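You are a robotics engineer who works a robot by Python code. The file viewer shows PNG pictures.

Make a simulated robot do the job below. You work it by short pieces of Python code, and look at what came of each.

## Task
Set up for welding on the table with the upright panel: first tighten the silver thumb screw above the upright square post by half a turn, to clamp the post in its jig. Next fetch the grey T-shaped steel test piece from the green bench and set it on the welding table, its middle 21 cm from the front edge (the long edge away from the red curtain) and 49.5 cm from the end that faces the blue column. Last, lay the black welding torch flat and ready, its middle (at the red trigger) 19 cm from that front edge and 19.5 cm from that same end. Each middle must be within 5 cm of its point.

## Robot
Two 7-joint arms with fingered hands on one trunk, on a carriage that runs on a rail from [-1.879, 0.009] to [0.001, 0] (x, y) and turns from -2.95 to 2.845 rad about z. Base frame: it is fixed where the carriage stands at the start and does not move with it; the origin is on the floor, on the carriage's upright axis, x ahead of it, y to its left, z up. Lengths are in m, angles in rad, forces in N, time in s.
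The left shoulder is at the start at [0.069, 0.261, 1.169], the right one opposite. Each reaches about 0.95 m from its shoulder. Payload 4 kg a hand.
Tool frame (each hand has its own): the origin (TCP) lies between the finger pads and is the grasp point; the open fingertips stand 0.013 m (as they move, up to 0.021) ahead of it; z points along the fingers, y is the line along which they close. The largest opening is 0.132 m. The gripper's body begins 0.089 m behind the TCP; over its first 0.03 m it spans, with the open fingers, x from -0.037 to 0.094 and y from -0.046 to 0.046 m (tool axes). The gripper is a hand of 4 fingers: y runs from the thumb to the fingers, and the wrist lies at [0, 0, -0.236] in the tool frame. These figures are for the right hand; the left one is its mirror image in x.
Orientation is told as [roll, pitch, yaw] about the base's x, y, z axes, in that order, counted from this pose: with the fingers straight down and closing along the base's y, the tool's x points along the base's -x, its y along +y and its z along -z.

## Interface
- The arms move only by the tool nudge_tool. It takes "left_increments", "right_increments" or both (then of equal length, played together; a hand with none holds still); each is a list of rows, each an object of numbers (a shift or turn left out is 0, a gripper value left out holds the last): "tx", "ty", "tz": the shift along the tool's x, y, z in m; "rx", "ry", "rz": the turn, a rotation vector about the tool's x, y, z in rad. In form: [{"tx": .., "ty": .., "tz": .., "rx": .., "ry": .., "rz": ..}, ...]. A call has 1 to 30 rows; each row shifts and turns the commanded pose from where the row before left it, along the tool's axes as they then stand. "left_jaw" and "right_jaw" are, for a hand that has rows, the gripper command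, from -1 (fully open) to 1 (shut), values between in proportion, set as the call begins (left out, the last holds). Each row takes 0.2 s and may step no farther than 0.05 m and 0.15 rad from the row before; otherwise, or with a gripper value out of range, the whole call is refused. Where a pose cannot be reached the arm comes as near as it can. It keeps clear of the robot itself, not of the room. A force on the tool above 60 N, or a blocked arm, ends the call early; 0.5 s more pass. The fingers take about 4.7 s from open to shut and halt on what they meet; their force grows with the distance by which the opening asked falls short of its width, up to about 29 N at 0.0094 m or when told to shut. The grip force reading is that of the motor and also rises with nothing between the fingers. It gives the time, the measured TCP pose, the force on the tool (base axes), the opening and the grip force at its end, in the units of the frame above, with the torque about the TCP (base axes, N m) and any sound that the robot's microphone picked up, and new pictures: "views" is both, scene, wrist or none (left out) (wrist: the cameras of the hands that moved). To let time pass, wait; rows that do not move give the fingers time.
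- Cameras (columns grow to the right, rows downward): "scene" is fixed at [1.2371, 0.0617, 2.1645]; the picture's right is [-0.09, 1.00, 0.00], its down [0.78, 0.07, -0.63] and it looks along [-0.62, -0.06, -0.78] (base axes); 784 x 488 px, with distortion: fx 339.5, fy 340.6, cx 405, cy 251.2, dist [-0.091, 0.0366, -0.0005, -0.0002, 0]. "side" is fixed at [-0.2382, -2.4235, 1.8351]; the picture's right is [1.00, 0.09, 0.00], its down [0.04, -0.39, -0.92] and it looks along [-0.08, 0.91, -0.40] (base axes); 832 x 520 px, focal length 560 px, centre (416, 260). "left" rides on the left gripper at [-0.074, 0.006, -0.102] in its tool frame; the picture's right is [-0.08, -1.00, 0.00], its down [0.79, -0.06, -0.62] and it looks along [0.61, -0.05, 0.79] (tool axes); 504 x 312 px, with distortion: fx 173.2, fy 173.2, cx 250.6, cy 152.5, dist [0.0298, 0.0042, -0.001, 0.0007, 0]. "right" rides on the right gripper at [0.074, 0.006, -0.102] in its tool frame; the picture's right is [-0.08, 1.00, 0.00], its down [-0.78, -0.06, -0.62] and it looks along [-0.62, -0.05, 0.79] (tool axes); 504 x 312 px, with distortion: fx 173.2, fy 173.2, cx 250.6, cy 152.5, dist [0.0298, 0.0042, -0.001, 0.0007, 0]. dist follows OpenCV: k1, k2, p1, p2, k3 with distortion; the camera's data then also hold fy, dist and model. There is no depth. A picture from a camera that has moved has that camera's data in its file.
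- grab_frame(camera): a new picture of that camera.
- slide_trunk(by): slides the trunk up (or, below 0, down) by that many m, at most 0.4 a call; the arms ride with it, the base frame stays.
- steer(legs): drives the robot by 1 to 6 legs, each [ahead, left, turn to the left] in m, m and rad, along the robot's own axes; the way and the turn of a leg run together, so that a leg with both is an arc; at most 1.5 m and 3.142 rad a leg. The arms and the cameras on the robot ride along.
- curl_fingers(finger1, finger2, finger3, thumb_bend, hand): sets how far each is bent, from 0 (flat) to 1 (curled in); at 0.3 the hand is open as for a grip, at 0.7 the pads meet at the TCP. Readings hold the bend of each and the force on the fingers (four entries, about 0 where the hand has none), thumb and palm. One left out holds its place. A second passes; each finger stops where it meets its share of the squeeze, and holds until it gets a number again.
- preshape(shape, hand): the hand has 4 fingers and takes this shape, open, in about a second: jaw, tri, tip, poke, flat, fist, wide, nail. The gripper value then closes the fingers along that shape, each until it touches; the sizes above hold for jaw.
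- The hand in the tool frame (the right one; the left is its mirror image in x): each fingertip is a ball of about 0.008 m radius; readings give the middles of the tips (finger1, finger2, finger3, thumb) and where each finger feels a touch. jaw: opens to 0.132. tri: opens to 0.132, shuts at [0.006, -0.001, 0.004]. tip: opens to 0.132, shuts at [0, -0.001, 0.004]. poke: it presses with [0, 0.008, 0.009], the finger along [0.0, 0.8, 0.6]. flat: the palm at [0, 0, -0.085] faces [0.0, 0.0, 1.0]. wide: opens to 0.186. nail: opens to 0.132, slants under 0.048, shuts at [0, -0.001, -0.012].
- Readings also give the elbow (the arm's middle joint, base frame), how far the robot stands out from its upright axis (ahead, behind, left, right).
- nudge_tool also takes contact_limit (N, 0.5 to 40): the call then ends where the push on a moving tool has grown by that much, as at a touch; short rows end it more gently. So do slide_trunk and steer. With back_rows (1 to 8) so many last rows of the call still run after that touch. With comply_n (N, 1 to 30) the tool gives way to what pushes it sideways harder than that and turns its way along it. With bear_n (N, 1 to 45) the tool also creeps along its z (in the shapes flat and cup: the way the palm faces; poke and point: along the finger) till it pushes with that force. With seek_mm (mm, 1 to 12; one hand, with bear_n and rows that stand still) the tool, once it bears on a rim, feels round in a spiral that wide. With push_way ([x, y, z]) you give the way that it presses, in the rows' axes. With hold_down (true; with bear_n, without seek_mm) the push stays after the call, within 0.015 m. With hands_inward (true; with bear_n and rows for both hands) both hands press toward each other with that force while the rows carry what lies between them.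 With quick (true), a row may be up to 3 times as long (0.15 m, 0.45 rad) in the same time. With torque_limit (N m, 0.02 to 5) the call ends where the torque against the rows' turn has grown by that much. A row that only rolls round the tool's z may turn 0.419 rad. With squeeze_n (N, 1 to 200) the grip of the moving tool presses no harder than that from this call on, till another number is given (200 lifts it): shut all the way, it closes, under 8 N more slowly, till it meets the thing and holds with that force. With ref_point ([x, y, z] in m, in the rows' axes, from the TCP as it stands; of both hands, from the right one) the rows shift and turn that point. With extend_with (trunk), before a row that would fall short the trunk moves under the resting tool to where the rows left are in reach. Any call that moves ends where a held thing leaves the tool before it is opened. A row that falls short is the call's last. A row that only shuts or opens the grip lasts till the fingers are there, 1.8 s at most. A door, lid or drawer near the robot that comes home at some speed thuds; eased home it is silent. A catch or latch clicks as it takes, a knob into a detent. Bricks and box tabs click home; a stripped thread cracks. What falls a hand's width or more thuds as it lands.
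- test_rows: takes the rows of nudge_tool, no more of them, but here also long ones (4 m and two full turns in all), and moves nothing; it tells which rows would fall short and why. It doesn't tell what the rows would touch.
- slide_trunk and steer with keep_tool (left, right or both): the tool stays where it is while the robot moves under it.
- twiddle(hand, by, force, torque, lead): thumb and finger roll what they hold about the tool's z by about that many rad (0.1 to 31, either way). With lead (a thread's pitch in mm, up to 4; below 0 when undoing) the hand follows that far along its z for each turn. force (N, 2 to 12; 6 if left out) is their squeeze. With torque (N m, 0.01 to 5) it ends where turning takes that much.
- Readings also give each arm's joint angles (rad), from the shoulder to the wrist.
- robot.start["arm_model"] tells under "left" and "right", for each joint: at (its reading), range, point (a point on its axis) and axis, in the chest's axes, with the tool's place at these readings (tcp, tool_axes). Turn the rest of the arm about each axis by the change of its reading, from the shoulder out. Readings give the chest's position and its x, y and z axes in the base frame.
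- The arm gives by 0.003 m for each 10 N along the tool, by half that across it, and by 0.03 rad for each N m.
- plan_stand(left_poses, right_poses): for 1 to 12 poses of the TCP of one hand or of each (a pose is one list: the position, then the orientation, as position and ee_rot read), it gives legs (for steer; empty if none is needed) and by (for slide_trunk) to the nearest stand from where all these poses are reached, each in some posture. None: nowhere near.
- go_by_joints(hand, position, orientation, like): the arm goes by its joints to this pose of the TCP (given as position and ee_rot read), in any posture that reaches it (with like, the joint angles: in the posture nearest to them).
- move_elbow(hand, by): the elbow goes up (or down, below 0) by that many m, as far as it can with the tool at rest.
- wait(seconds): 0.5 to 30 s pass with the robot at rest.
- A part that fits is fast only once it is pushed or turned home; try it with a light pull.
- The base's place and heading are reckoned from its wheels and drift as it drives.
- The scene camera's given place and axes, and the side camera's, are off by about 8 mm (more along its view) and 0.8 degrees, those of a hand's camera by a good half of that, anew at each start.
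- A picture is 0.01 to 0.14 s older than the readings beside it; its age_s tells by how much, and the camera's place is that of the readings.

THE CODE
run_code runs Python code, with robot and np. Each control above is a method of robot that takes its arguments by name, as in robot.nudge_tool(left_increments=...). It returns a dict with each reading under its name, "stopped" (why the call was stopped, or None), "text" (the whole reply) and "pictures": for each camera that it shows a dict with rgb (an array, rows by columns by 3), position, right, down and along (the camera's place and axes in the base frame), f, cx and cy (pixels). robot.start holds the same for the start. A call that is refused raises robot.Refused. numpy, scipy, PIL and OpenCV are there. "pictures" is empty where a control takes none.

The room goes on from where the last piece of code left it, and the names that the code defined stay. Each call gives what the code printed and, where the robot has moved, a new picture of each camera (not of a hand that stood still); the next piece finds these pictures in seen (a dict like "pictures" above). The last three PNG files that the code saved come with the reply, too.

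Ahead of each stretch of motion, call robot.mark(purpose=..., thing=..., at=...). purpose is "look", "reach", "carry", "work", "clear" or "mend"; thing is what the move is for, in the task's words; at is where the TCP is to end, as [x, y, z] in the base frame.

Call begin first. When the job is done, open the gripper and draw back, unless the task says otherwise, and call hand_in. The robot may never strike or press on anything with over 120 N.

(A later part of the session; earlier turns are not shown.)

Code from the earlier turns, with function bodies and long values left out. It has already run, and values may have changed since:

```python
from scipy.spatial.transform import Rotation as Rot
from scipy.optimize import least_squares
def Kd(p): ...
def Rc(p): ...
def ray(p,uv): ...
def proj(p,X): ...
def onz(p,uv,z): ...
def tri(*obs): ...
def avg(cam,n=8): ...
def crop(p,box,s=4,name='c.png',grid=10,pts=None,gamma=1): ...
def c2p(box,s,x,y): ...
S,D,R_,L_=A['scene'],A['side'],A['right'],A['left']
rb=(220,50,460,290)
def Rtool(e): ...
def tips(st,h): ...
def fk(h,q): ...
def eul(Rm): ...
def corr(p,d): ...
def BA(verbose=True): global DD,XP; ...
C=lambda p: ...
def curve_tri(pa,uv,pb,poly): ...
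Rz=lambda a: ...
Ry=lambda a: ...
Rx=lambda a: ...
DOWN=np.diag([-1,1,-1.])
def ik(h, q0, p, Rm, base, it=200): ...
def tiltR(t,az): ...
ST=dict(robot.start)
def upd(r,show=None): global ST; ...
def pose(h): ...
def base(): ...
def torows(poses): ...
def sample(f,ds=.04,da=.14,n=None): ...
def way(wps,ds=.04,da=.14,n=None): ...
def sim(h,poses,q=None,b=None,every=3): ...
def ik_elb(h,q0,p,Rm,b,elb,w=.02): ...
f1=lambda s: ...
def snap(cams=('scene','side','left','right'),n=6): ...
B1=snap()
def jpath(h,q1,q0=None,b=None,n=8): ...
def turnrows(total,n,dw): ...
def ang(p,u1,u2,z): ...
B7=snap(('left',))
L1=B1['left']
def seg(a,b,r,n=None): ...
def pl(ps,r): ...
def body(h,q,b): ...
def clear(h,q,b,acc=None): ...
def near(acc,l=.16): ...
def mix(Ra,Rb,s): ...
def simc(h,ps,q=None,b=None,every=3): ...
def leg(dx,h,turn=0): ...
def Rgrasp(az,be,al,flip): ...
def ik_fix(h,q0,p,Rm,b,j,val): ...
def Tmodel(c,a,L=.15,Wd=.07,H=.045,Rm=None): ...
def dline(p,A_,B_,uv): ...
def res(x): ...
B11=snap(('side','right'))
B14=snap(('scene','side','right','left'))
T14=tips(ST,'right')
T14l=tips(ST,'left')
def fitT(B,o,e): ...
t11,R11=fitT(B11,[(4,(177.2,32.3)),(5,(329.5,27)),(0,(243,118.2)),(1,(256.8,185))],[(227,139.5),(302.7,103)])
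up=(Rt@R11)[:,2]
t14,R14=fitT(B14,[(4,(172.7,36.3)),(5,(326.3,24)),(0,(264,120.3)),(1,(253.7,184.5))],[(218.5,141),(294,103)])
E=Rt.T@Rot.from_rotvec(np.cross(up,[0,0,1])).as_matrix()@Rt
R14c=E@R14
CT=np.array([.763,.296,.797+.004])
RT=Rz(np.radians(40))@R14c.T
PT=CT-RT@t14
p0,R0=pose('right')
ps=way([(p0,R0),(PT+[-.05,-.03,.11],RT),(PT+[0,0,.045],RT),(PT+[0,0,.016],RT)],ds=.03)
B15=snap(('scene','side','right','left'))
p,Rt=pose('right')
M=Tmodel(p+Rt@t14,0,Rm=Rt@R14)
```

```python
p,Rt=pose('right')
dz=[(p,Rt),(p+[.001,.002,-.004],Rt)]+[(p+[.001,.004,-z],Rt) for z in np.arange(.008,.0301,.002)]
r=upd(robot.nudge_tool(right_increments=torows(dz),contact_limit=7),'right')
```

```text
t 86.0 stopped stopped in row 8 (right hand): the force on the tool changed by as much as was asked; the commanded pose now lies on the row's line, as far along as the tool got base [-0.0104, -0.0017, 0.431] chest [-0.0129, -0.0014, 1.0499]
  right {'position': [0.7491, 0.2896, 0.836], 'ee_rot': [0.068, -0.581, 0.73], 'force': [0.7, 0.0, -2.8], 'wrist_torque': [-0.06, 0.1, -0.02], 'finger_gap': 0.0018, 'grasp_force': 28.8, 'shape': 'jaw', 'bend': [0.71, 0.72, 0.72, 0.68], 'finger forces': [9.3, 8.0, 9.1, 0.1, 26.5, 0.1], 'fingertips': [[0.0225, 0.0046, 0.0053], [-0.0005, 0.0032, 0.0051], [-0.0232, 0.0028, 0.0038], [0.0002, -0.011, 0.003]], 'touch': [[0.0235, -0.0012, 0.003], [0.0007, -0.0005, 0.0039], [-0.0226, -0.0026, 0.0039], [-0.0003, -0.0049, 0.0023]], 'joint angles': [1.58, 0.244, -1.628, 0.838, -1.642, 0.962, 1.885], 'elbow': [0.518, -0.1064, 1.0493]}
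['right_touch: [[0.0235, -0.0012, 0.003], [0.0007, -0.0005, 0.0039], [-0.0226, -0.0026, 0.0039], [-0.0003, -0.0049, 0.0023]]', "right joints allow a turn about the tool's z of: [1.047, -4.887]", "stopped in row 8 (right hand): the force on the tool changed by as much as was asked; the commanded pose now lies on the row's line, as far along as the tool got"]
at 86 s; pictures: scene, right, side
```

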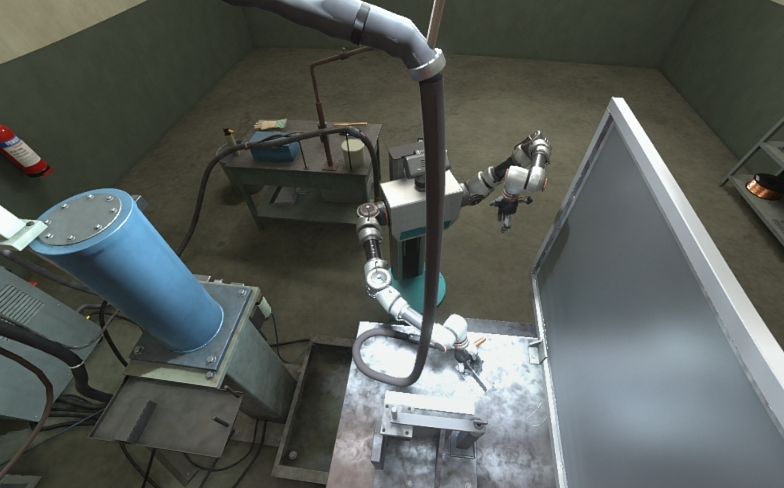

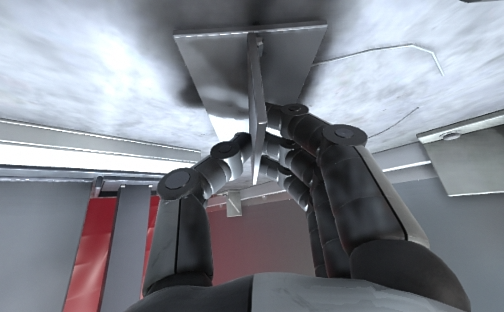

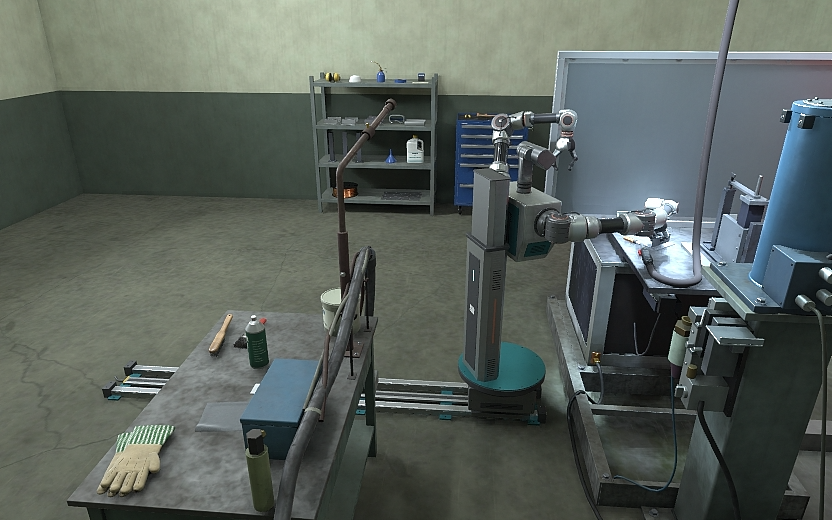

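```python
p0,R0=pose('right');Rh=Rz(np.radians(81.5))@DOWN;PH=np.array([.628,.064,.89])
ps=way([(p0,R0),(p0+[-.012,-.010,.045],R0),(np.array([.675,.18,.925]),mix(R0,Rh,.55)),(PH,Rh)],ds=.03)
q=simc('right',ps);print(len(ps))
print(robot.test_rows(right_increments=torows(ps))['text'])
crop(B7['left'],(0,90,110,240),7,'c1.png')
crop(B1['left'],(140,10,230,160),7,'c2.png')
```

```text
0 [0.749 0.29  0.836] [ 1.58  0.24 -1.63  0.84 -1.64  0.96  1.88] 0.0 elb [ 0.52 -0.11  1.05]
3 [0.72  0.257 0.902] [ 1.69  0.32 -1.61  0.96 -1.56  1.16  1.78] 0.0 elb [ 0.52 -0.14  1.09]
6 [0.679 0.188 0.925] [ 1.75  0.43 -1.61  1.1  -1.46  1.39  1.58] 0.0 elb [ 0.53 -0.18  1.11]
9 [0.645 0.112 0.913] [ 1.77  0.55 -1.64  1.26 -1.42  1.55  1.41] 0.0 elb [ 0.53 -0.22  1.11]
11 [0.628 0.064 0.89 ] [ 1.76  0.63 -1.67  1.36 -1.42  1.62  1.31] 0.0 elb [ 0.53 -0.25  1.11]
{'hose': (0.035, 'right fore'), 'table': (0.026, 'right fing'), 'cab': (0.125, 'right fing'), 'jig': (0.155, 'right fing')}
12
every row is in reach
right fingertips at the last pose, as now bent (base frame): [[0.62, 0.043, 0.885], [0.625, 0.065, 0.885], [0.629, 0.088, 0.886], [0.639, 0.063, 0.887]]
at 86 s; pictures: scene, side, c1.png, c2.png
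```

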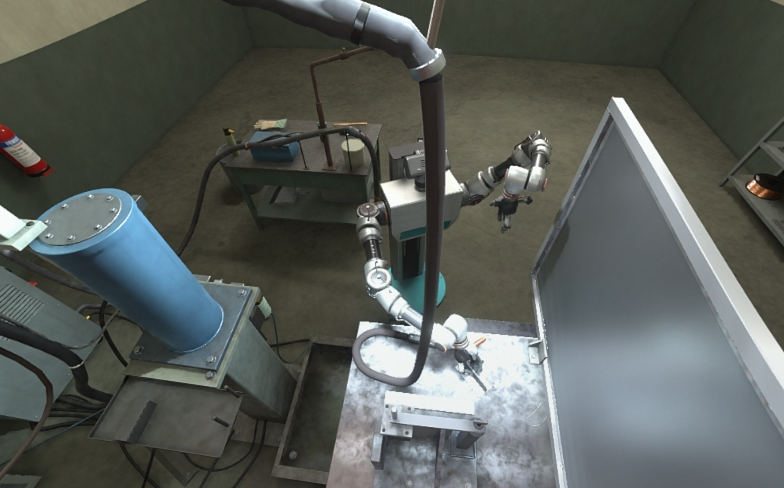

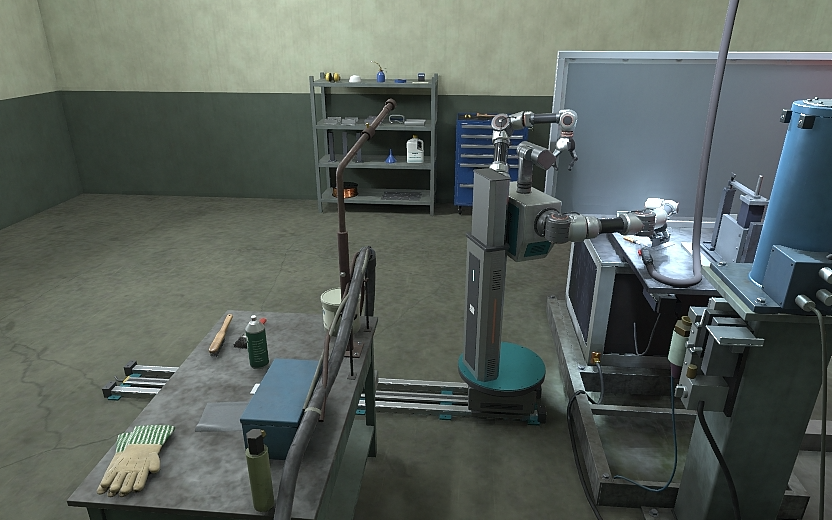

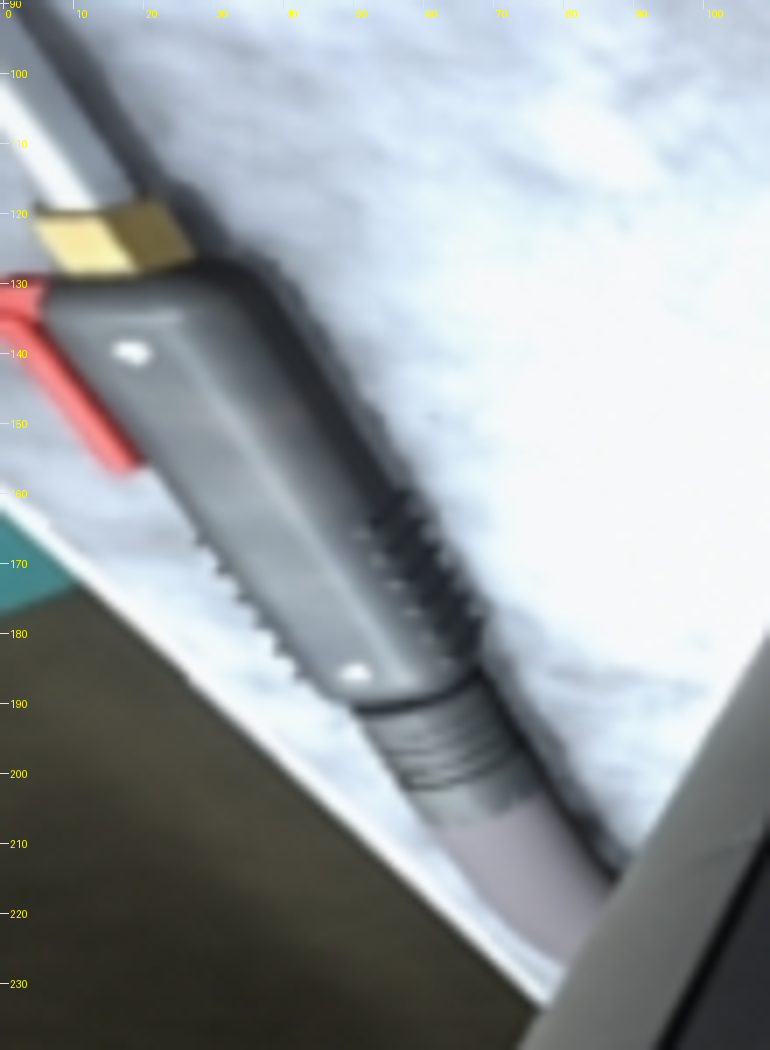

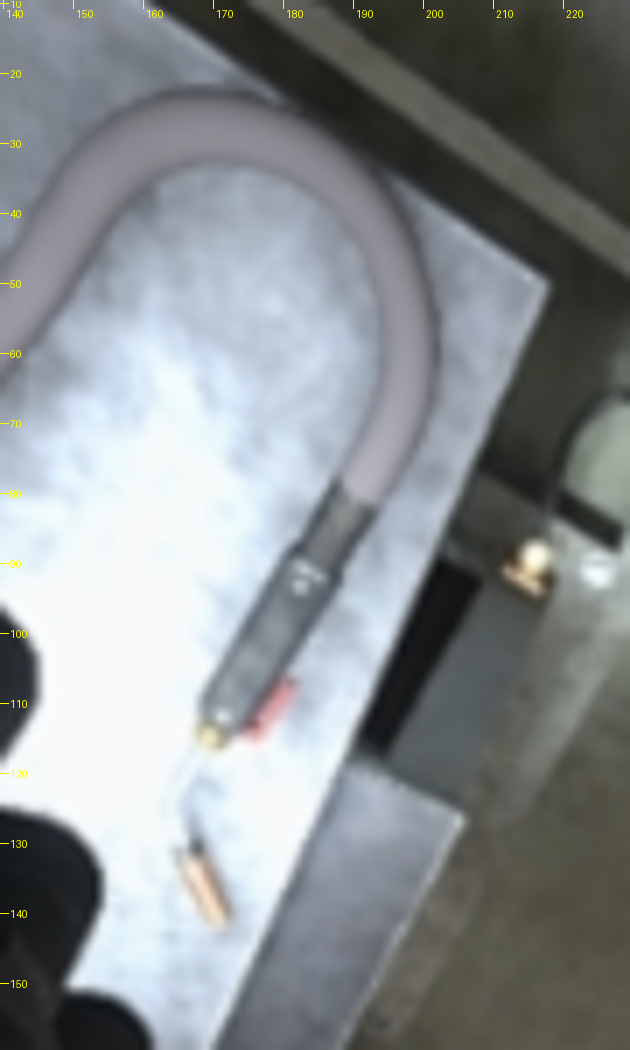

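```python
robot.mark(purpose='clear',thing='grey T-shaped steel test piece',at=(p0+[-.012,-.010,.045]).tolist())
r=upd(robot.nudge_tool(right_increments=[{}],right_jaw=0.55))
ps=way([(p0,R0),(p0+[-.015,-.012,.045],R0),(np.array([.655,.18,.925]),mix(R0,Rh,.45)),(PH,Rh)],ds=.03)
q=simc('right',ps,every=0)
robot.mark(purpose='reach',thing='black welding torch',at=[.628,.064,.82])
r=upd(robot.nudge_tool(right_increments=torows(ps),right_jaw=-0.1),'right')
B16=snap(('scene','side','right','left'))
T16=tips(ST,'right')
crop(B16['right'],(150,0,370,200),5,'c1.png',pts=proj(C(B16['right']),[[.628,.064,.83],[.6443,.1725,.815],[.6085,.1077,.817],[.5947,.3462,.815]]))
crop(B16['scene'],(420,310,530,410),9,'c2.png',pts=proj(C(S),Tmodel(CT,np.radians(40))),gamma=1.5)
crop(B16['side'],(610,190,720,280),9,'c3.png',pts=proj(C(D),np.vstack([Tmodel(CT,np.radians(40)),T16])))
```

```text
t 88.3 stopped None base [-0.0104, -0.0017, 0.431] chest [-0.0131, -0.0014, 1.05]
['left_mean force: [-0.22, -0.16, 0.07]', 'right_mean force: [0.16, -0.21, -0.17]', "right joints allow a turn about the tool's z of: [1.047, -4.887]"]
{'hose': (0.052, 'right fore'), 'table': (0.026, 'right fing'), 'cab': (0.125, 'right fing'), 'jig': (0.155, 'right fing')}
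t 91.0 stopped None base [-0.0104, -0.0017, 0.431] chest [-0.0131, -0.0016, 1.05]
  right {'position': [0.6282, 0.0635, 0.8878], 'ee_rot': [0.008, 0.0, 1.431], 'force': [0.0, 0.0, -0.4], 'wrist_torque': [0.02, 0.02, -0.03], 'finger_gap': 0.0716, 'grasp_force': 0.2, 'shape': 'jaw', 'bend': [0.48, 0.48, 0.48, 0.49], 'finger forces': [0.0, 0.0, 0.0, 0.0, 0.0, 0.0], 'fingertips': [[0.0224, 0.0443, 0.0051], [0.0006, 0.0437, 0.0051], [-0.0229, 0.0441, 0.005], [0.0004, -0.0464, 0.0033]], 'joint angles': [1.749, 0.627, -1.66, 1.351, -1.426, 1.62, 1.295], 'elbow': [0.531, -0.2539, 1.1065]}
["right joints allow a turn about the tool's z of: [1.745, -4.189]"]
at 91 s; pictures: scene, right, side, c1.png, c2.png, c3.png
```

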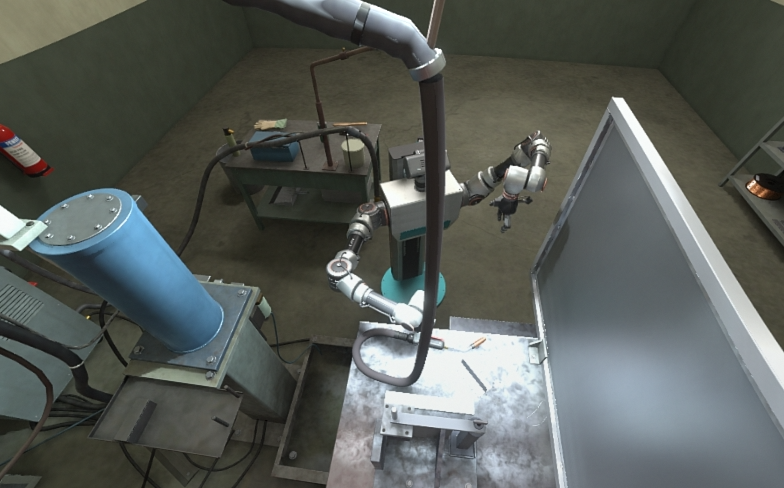

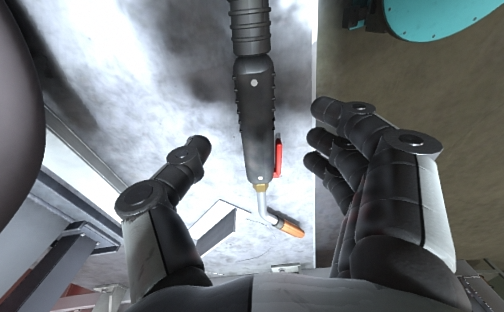

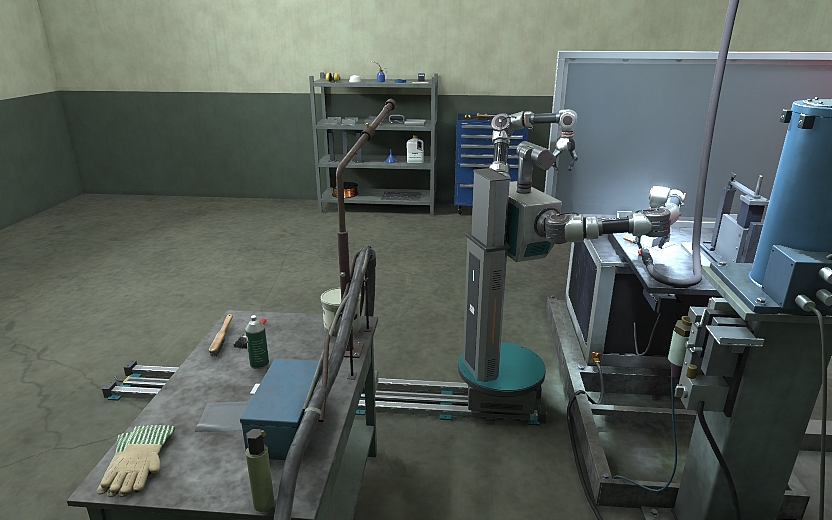

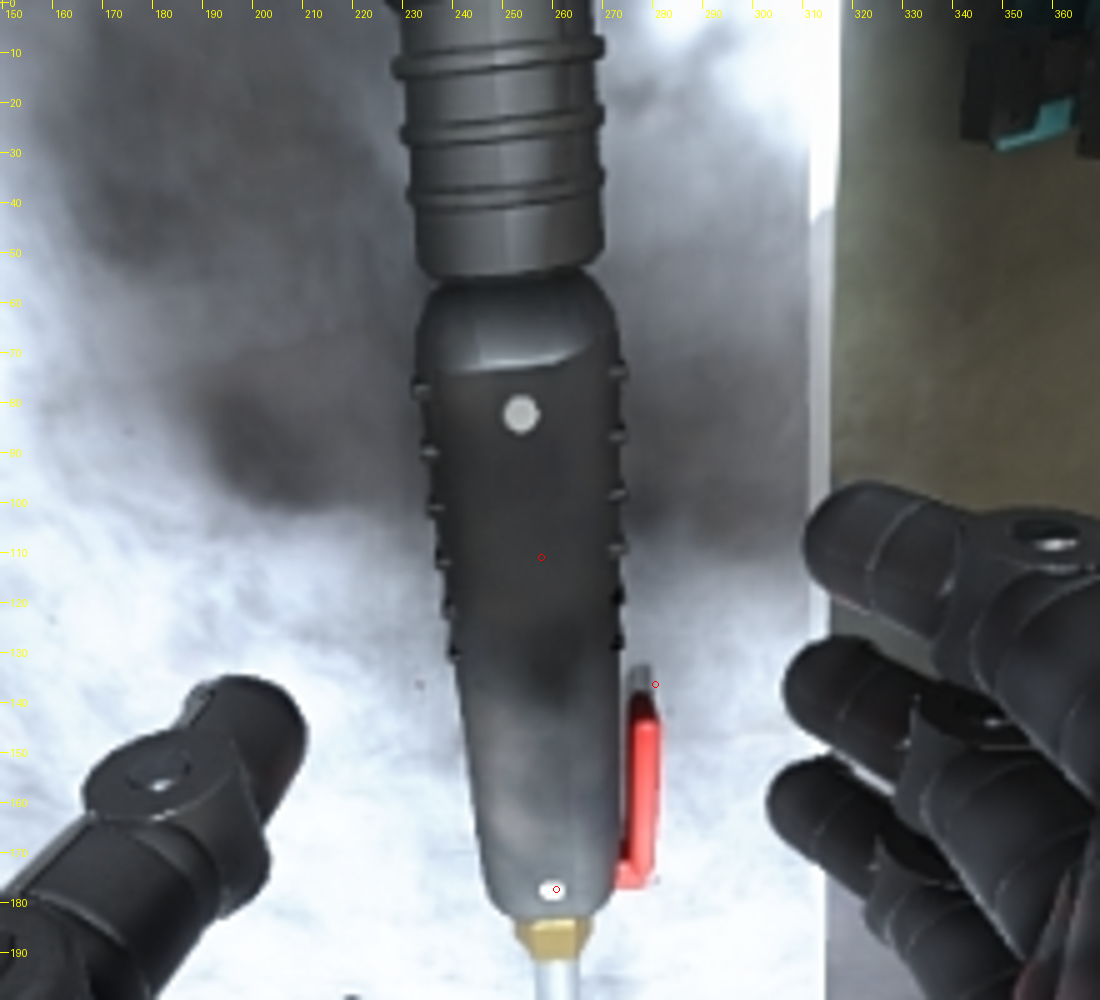

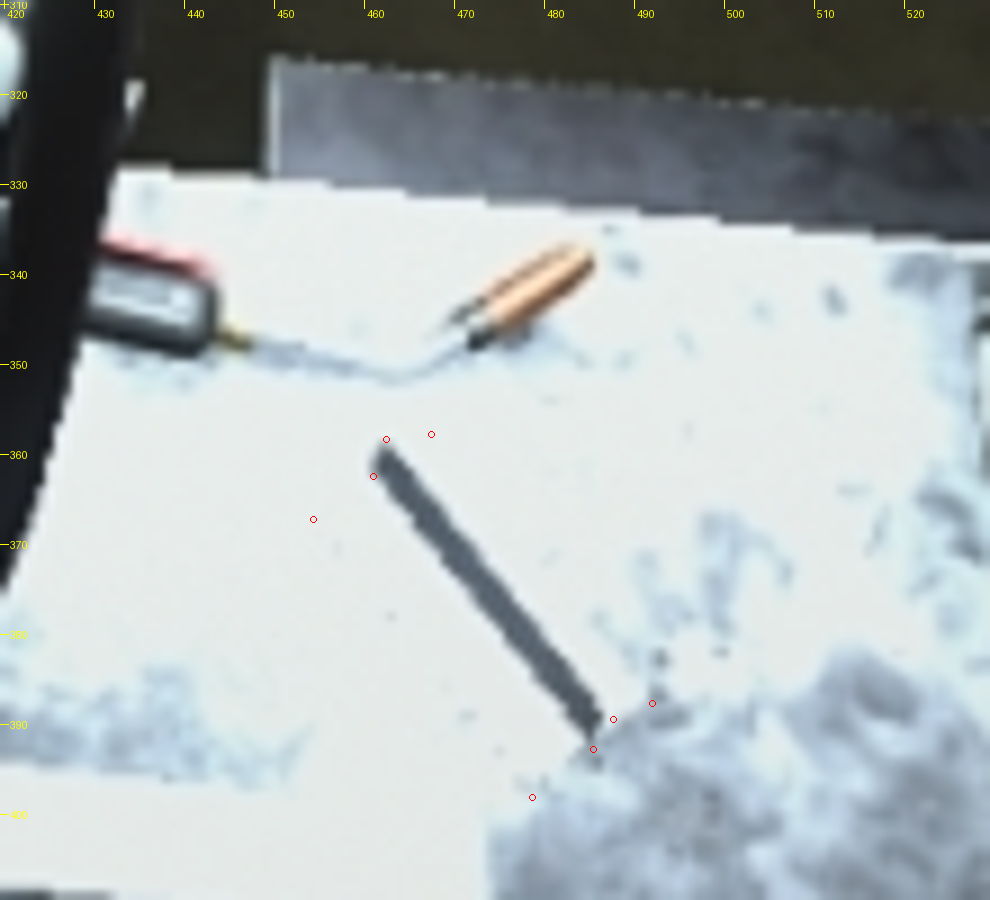

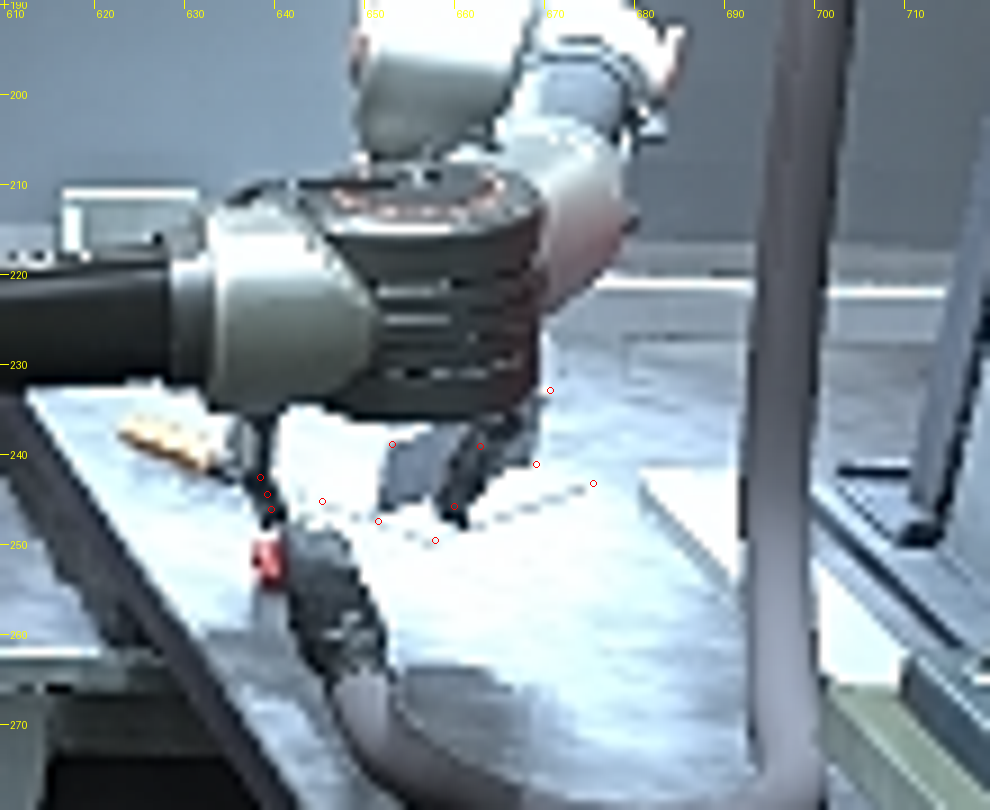

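```python
R16=C(B16['right'])
s1,e1=tri((R16,(253.6,82.2)),(C(B7['left']),(50.3,185.5)),(C(R_),c2p(rb,4,318,181)),(C(L1),(182.5,93)));print(s1,e1)
s2,e2=tri((R16,(260,177.5)),(C(B7['left']),(18.3,139.8)),(C(R_),c2p(rb,4,454,187)),(C(L1),(171.3,111.5)));print(s2,e2)
zh=(s1[2]+s2[2])/2;zm=(zh+.798)/2
print(zh,zm,ang(R16,(253.6,82.2),(260,177.5),zh))
for nm,uv,z in [('L',(236.7,102),zm+.004),('R',(273.4,102),zm+.004),('trig rear',(278.5,143),zm+.006),('trig front',(277,177),zm+.006),('handle rear',(252,56),zh-.01),('nozzle',(303,234),zm)]: print(nm,onz(R16,uv,z))
```

```text
[0.625  0.0343 0.8293] [array([ 1. , -3.3]), array([1.4, 0.2]), array([ 1. , -0.1]), array([-0.1,  0.1])]
[0.6421 0.1528 0.8305] [array([ 0.3, -2.1]), array([0.8, 0.6]), array([1. , 0.4]), array([0.1, 0.1])]
0.8298929682421414 0.8139464841210707 (array([0.6263, 0.0366, 0.8299]), array([0.6433, 0.1572, 0.8299]), np.float64(82.01089112786231))
L [0.6477 0.0552 0.8179]
R [0.611  0.0636 0.8179]
trig rear [0.6122 0.1144 0.8199]
trig front [0.6213 0.1719 0.8199]
handle rear [0.6236 0.0182 0.8199]
nozzle [0.5912 0.3542 0.8139]
at 91 s; pictures: none, as the robot has not moved
```

```python
p0,R0=pose('right');PHg=np.array([.6305,.063,.819])
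robot.mark(purpose='reach',thing='black welding torch',at=PHg.tolist())
dz=[(p0+(PHg-p0)*s,mix(R0,Rh,s)) for s in (0,.3,.58,.8,.93,1)]
r=upd(robot.nudge_tool(right_increments=torows(dz),right_jaw=0.1),'right')
if r['stopped'] is None and abs(r['right_force'][2])<4:
    r=upd(robot.nudge_tool(right_increments=[{},{}],right_jaw=1),'right')
B17=snap(('scene','side','right'))
crop(B17['right'],(150,40,370,260),5,'c1.png',gamma=.7)
```

```text
t 92.4 stopped None base [-0.0104, -0.0017, 0.431] chest [-0.0136, 0.0002, 1.0502]
  right {'position': [0.6315, 0.0651, 0.8225], 'ee_rot': [0.001, -0.001, 1.419], 'force': [0.1, -0.6, -0.1], 'wrist_torque': [0.01, 0.02, 0.02], 'finger_gap': 0.0586, 'grasp_force': 0.0, 'shape': 'jaw', 'bend': [0.52, 0.52, 0.52, 0.53], 'finger forces': [0.1, 0.0, 0.1, 0.1, 0.0, 0.1], 'fingertips': [[0.0231, 0.0378, 0.0049], [0.0006, 0.0373, 0.0046], [-0.0235, 0.0383, 0.0051], [-0.0004, -0.0393, 0.0043]], 'joint angles': [1.669, 0.632, -1.714, 1.37, -1.477, 1.503, 1.314], 'elbow': [0.5305, -0.2508, 1.0758]}
["right joints allow a turn about the tool's z of: [1.571, -4.189]"]
t 94.2 stopped None base [-0.0104, -0.0017, 0.431] chest [-0.0135, 0.0002, 1.0502]
  right {'position': [0.6314, 0.065, 0.8221], 'ee_rot': [0.001, 0.003, 1.422], 'force': [-0.7, -0.4, 0.4], 'mean force': [-0.27, 0.01, 0.21], 'wrist_torque': [0.05, 0.03, 0.02], 'finger_gap': 0.0311, 'grasp_force': 29.4, 'shape': 'jaw', 'bend': [0.6, 0.6, 0.6, 0.62], 'finger forces': [9.1, 9.4, 9.4, 0.0, 27.4, 0.0], 'fingertips': [[0.0226, 0.0242, 0.0052], [0.0009, 0.0247, 0.0049], [-0.0234, 0.0257, 0.0055], [0.0005, -0.0233, 0.0031]], 'touch': [[0.0229, 0.0183, 0.0046], [0.0003, 0.0198, 0.005], [-0.0233, 0.0204, 0.0049], [0.0, -0.0173, 0.0031]], 'joint angles': [1.669, 0.632, -1.714, 1.37, -1.475, 1.503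, 1.312], 'elbow': [0.5292, -0.253, 1.0781]}
['left_mean force: [0.1, -0.12, 0.08]', 'right_mean force: [-0.27, 0.01, 0.21]', 'right_touch: [[0.0229, 0.0183, 0.0046], [0.0003, 0.0198, 0.005], [-0.0233, 0.0204, 0.0049], [0.0, -0.0173, 0.0031]]', "right joints allow a turn about the tool's z of: [1.571, -4.189]"]
at 94 s; pictures: scene, right, side, c1.png
```

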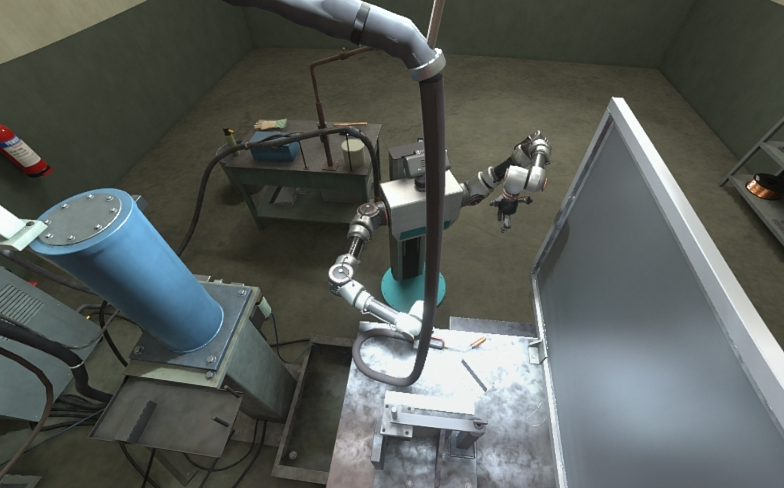

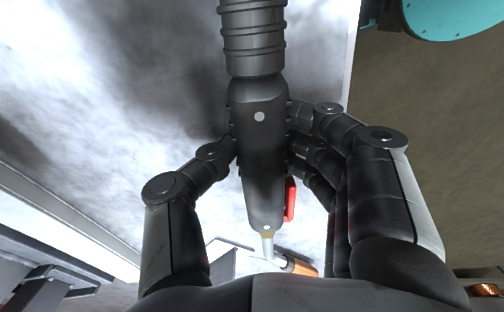

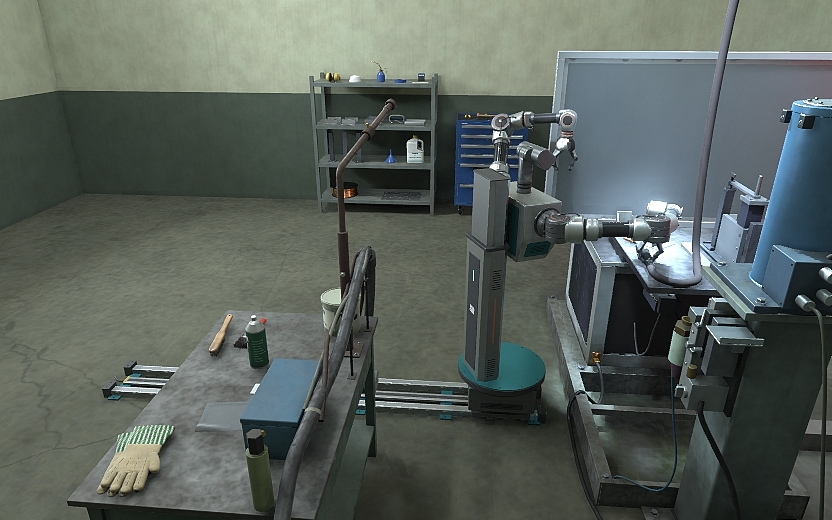

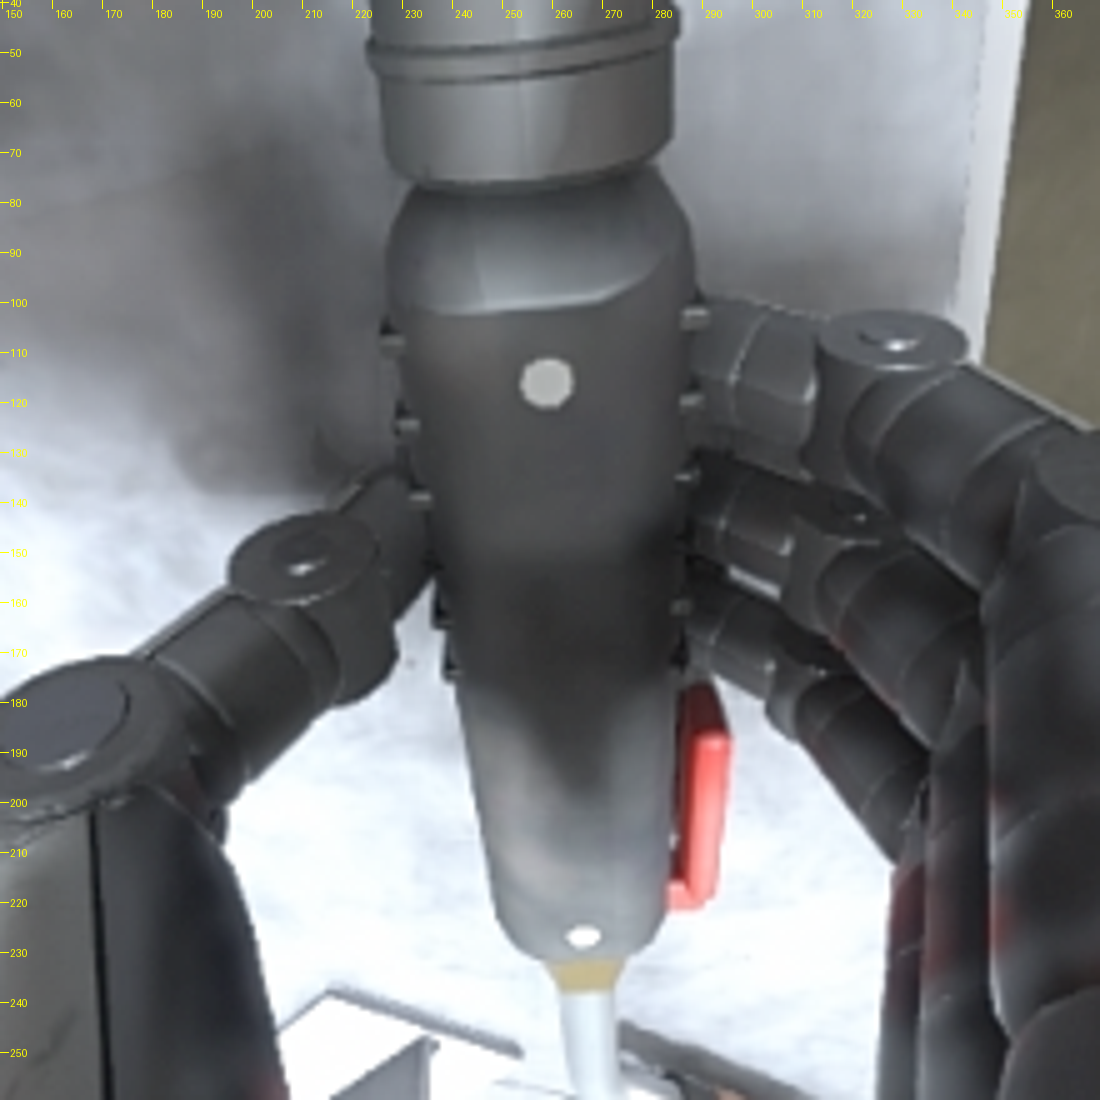

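```python
pg,Rgr=pose('right');PE=pg+[.124,-.156,0]
robot.mark(purpose='carry',thing='black welding torch',at=PE.tolist())
ps=way([(pg,Rgr),(pg+[0,-.008,.02],Rgr),(pg+[.022,-.07,.03],Rgr),(pg+[.07,-.13,.03],Rgr)],ds=.016)
r=upd(robot.nudge_tool(right_increments=torows(ps)),'right')
B18=snap(('scene','side','right'))
crop(B18['scene'],(310,300,510,420),6,'c1.png',gamma=1.3)
crop(B18['side'],(610,190,750,320),8,'c2.png')
```

```text
t 97.0 stopped None base [-0.0104, -0.0017, 0.431] chest [-0.0128, 0.0001, 1.0508]
  right {'position': [0.7014, -0.0672, 0.8507], 'ee_rot': [-0.002, 0.0, 1.418], 'force': [-0.1, 0.1, -8.0], 'wrist_torque': [0.02, 0.02, 0.15], 'finger_gap': 0.0306, 'grasp_force': 29.0, 'shape': 'jaw', 'bend': [0.6, 0.6, 0.6, 0.62], 'finger forces': [8.6, 9.5, 10.0, 0.0, 27.6, 0.0], 'fingertips': [[0.0232, 0.0245, 0.0044], [0.0009, 0.0247, 0.0049], [-0.0234, 0.0257, 0.0055], [0.0005, -0.0233, 0.0031]], 'touch': [[0.0233, 0.0189, 0.0052], [0.0003, 0.0183, 0.0046], [-0.0234, 0.0198, 0.0056], [0.0002, -0.0171, 0.0031]], 'joint angles': [1.705, 0.871, -1.688, 1.3, -1.485, 1.578, 1.012], 'elbow': [0.5086, -0.3381, 1.0822]}
['right_touch: [[0.0233, 0.0189, 0.0052], [0.0003, 0.0183, 0.0046], [-0.0234, 0.0198, 0.0056], [0.0002, -0.0171, 0.0031]]', "right joints allow a turn about the tool's z of: [1.92, -4.014]"]
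at 97 s; pictures: scene, right, side, c1.png, c2.png
```

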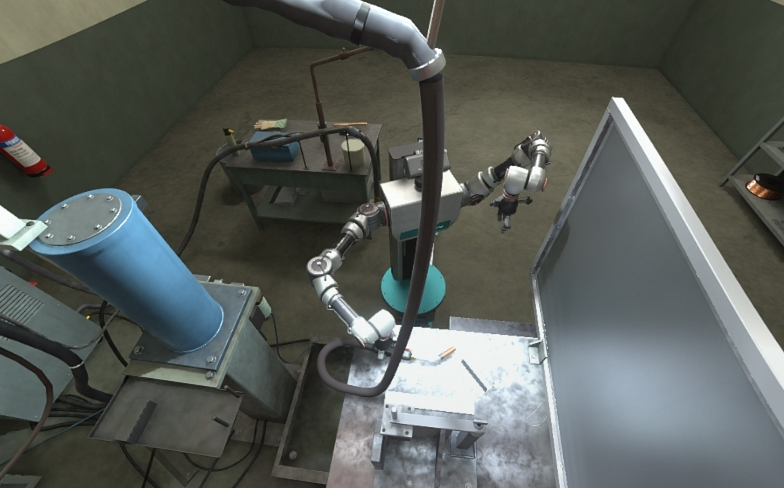

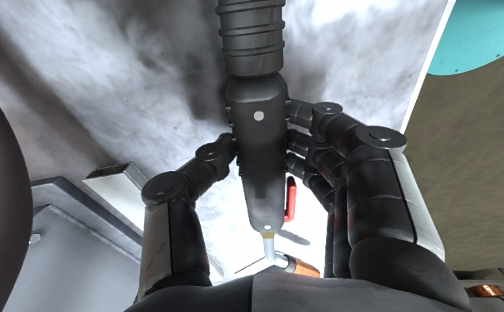

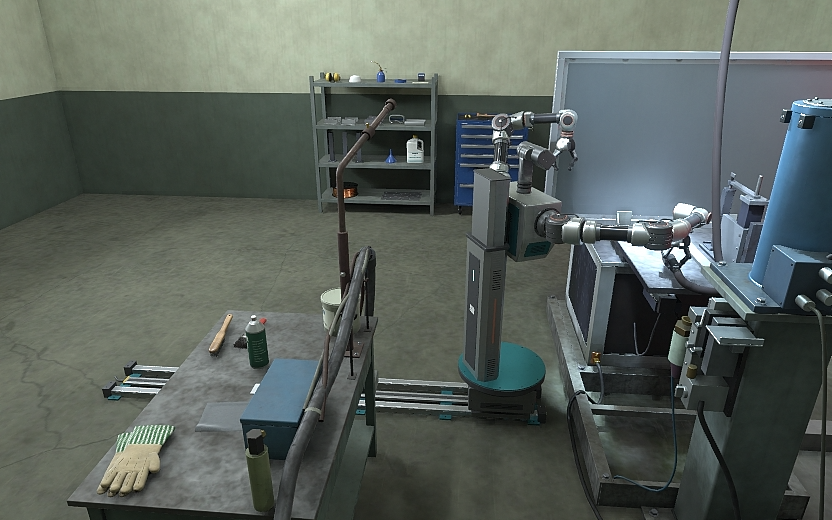

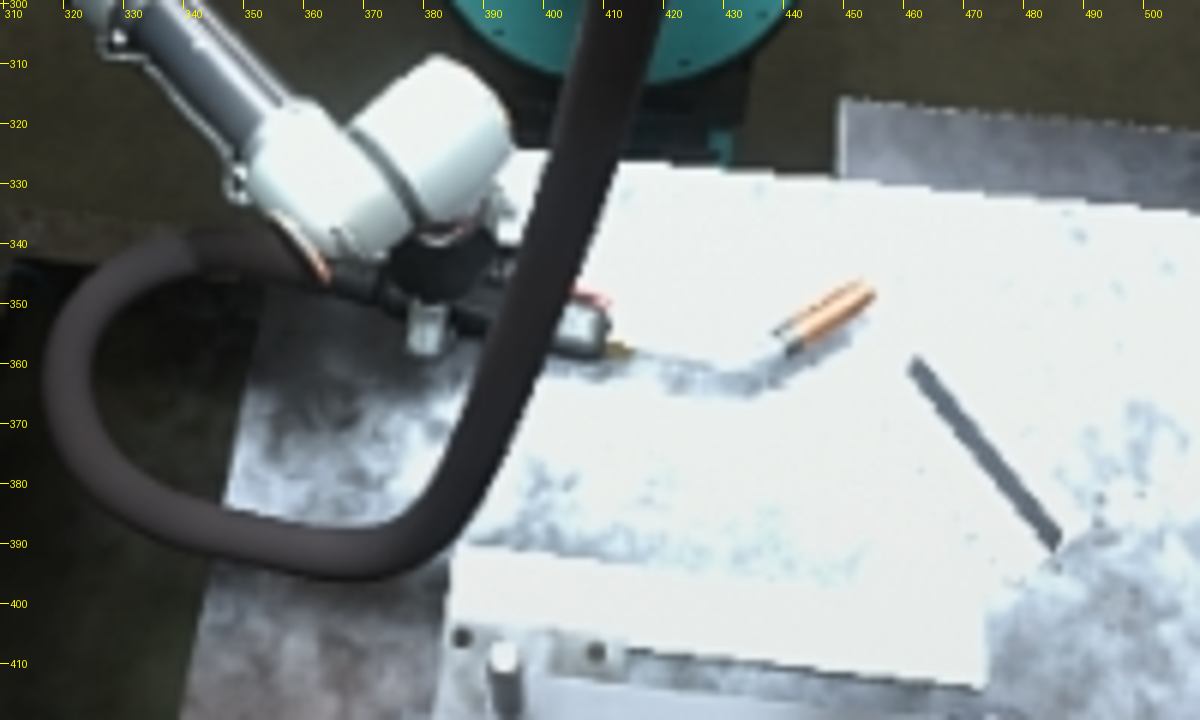

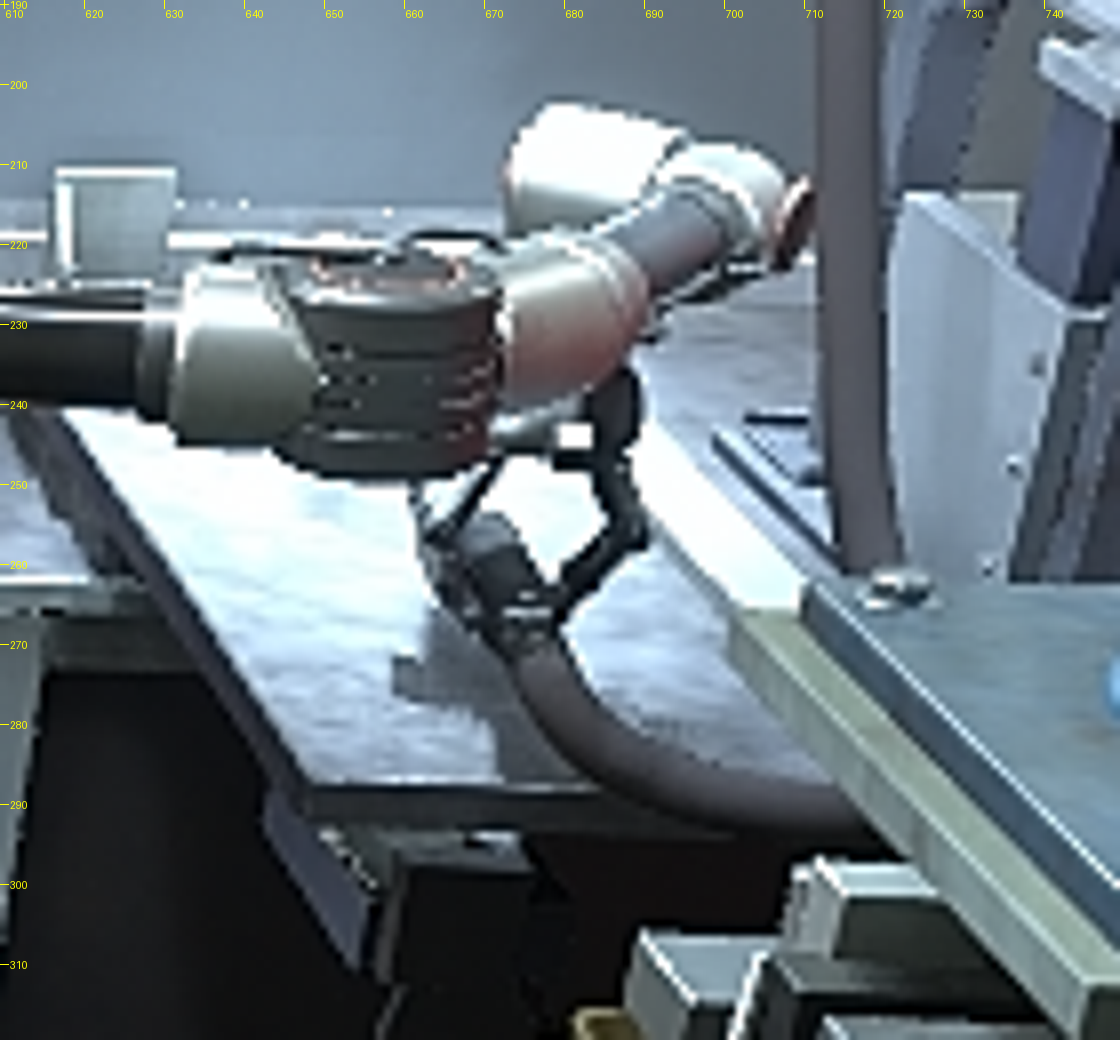

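```python
p0,R0=pose('right');PE=np.array([.762,-.089,.822]);RE=Rz(np.radians(4))@Rgr
robot.mark(purpose='carry',thing='black welding torch',at=PE.tolist())
ps=way([(p0,R0),(PE+[-.012,.003,.021],RE),(PE+[0,0,.008],RE)],ds=.013)
r=upd(robot.nudge_tool(right_increments=torows(ps)),'right')
if r['stopped'] is None and np.hypot(*r['right_force'][:2])<4:
    r=upd(robot.nudge_tool(right_increments=[{'tz':.002}]*7,contact_limit=11),'right')
B19=snap(('scene','side','right'))
crop(B19['scene'],(300,300,500,430),6,'c1.png',gamma=1.3)
```

```text
t 99.1 stopped None base [-0.0104, -0.0017, 0.431] chest [-0.0127, 0.0001, 1.0508]
  right {'position': [0.7601, -0.0867, 0.8315], 'ee_rot': [-0.005, 0.005, 1.493], 'force': [-0.5, 0.6, -8.0], 'wrist_torque': [-0.04, -0.06, 0.11], 'finger_gap': 0.0301, 'grasp_force': 28.6, 'shape': 'jaw', 'bend': [0.6, 0.6, 0.6, 0.62], 'finger forces': [8.6, 8.7, 9.6, 0.0, 26.1, 0.0], 'fingertips': [[0.0232, 0.0245, 0.0044], [0.0009, 0.0247, 0.0049], [-0.0225, 0.025, 0.006], [0.0005, -0.0233, 0.0031]], 'touch': [[0.0231, 0.0192, 0.0048], [0.0003, 0.0191, 0.0046], [-0.0226, 0.0202, 0.0056], [0.0002, -0.0167, 0.0038]], 'joint angles': [1.658, 0.805, -1.688, 1.035, -1.497, 1.553, 0.737], 'elbow': [0.5192, -0.3161, 1.0716]}
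['right_touch: [[0.0231, 0.0192, 0.0048], [0.0003, 0.0191, 0.0046], [-0.0226, 0.0202, 0.0056], [0.0002, -0.0167, 0.0038]]', "right joints allow a turn about the tool's z of: [2.269, -3.665]"]
t 100.8 stopped None base [-0.0104, -0.0017, 0.431] chest [-0.0136, 0.0004, 1.0498]
  right {'position': [0.7605, -0.088, 0.8215], 'ee_rot': [-0.005, 0.0, 1.494], 'force': [0.1, -0.7, 1.9], 'wrist_torque': [0.06, 0.04, 0.12], 'finger_gap': 0.0301, 'grasp_force': 28.9, 'shape': 'jaw', 'bend': [0.6, 0.6, 0.6, 0.62], 'finger forces': [8.6, 9.6, 10.1, 0.0, 28.9, 0.0], 'fingertips': [[0.0232, 0.0245, 0.0044], [-0.0005, 0.0239, 0.005], [-0.0225, 0.025, 0.006], [0.0005, -0.0233, 0.0031]], 'touch': [[0.0227, 0.0191, 0.0048], [0.0003, 0.0188, 0.0051], [-0.0224, 0.0205, 0.0053], [-0.0007, -0.0175, 0.0028]], 'joint angles': [1.66, 0.805, -1.726, 1.031, -1.475, 1.52, 0.731], 'elbow': [0.5177, -0.3158, 1.0703]}
['right_touch: [[0.0227, 0.0191, 0.0048], [0.0003, 0.0188, 0.0051], [-0.0224, 0.0205, 0.0053], [-0.0007, -0.0175, 0.0028]]', "right joints allow a turn about the tool's z of: [2.269, -3.665]"]
at 101 s; pictures: scene, right, side, c1.png
```

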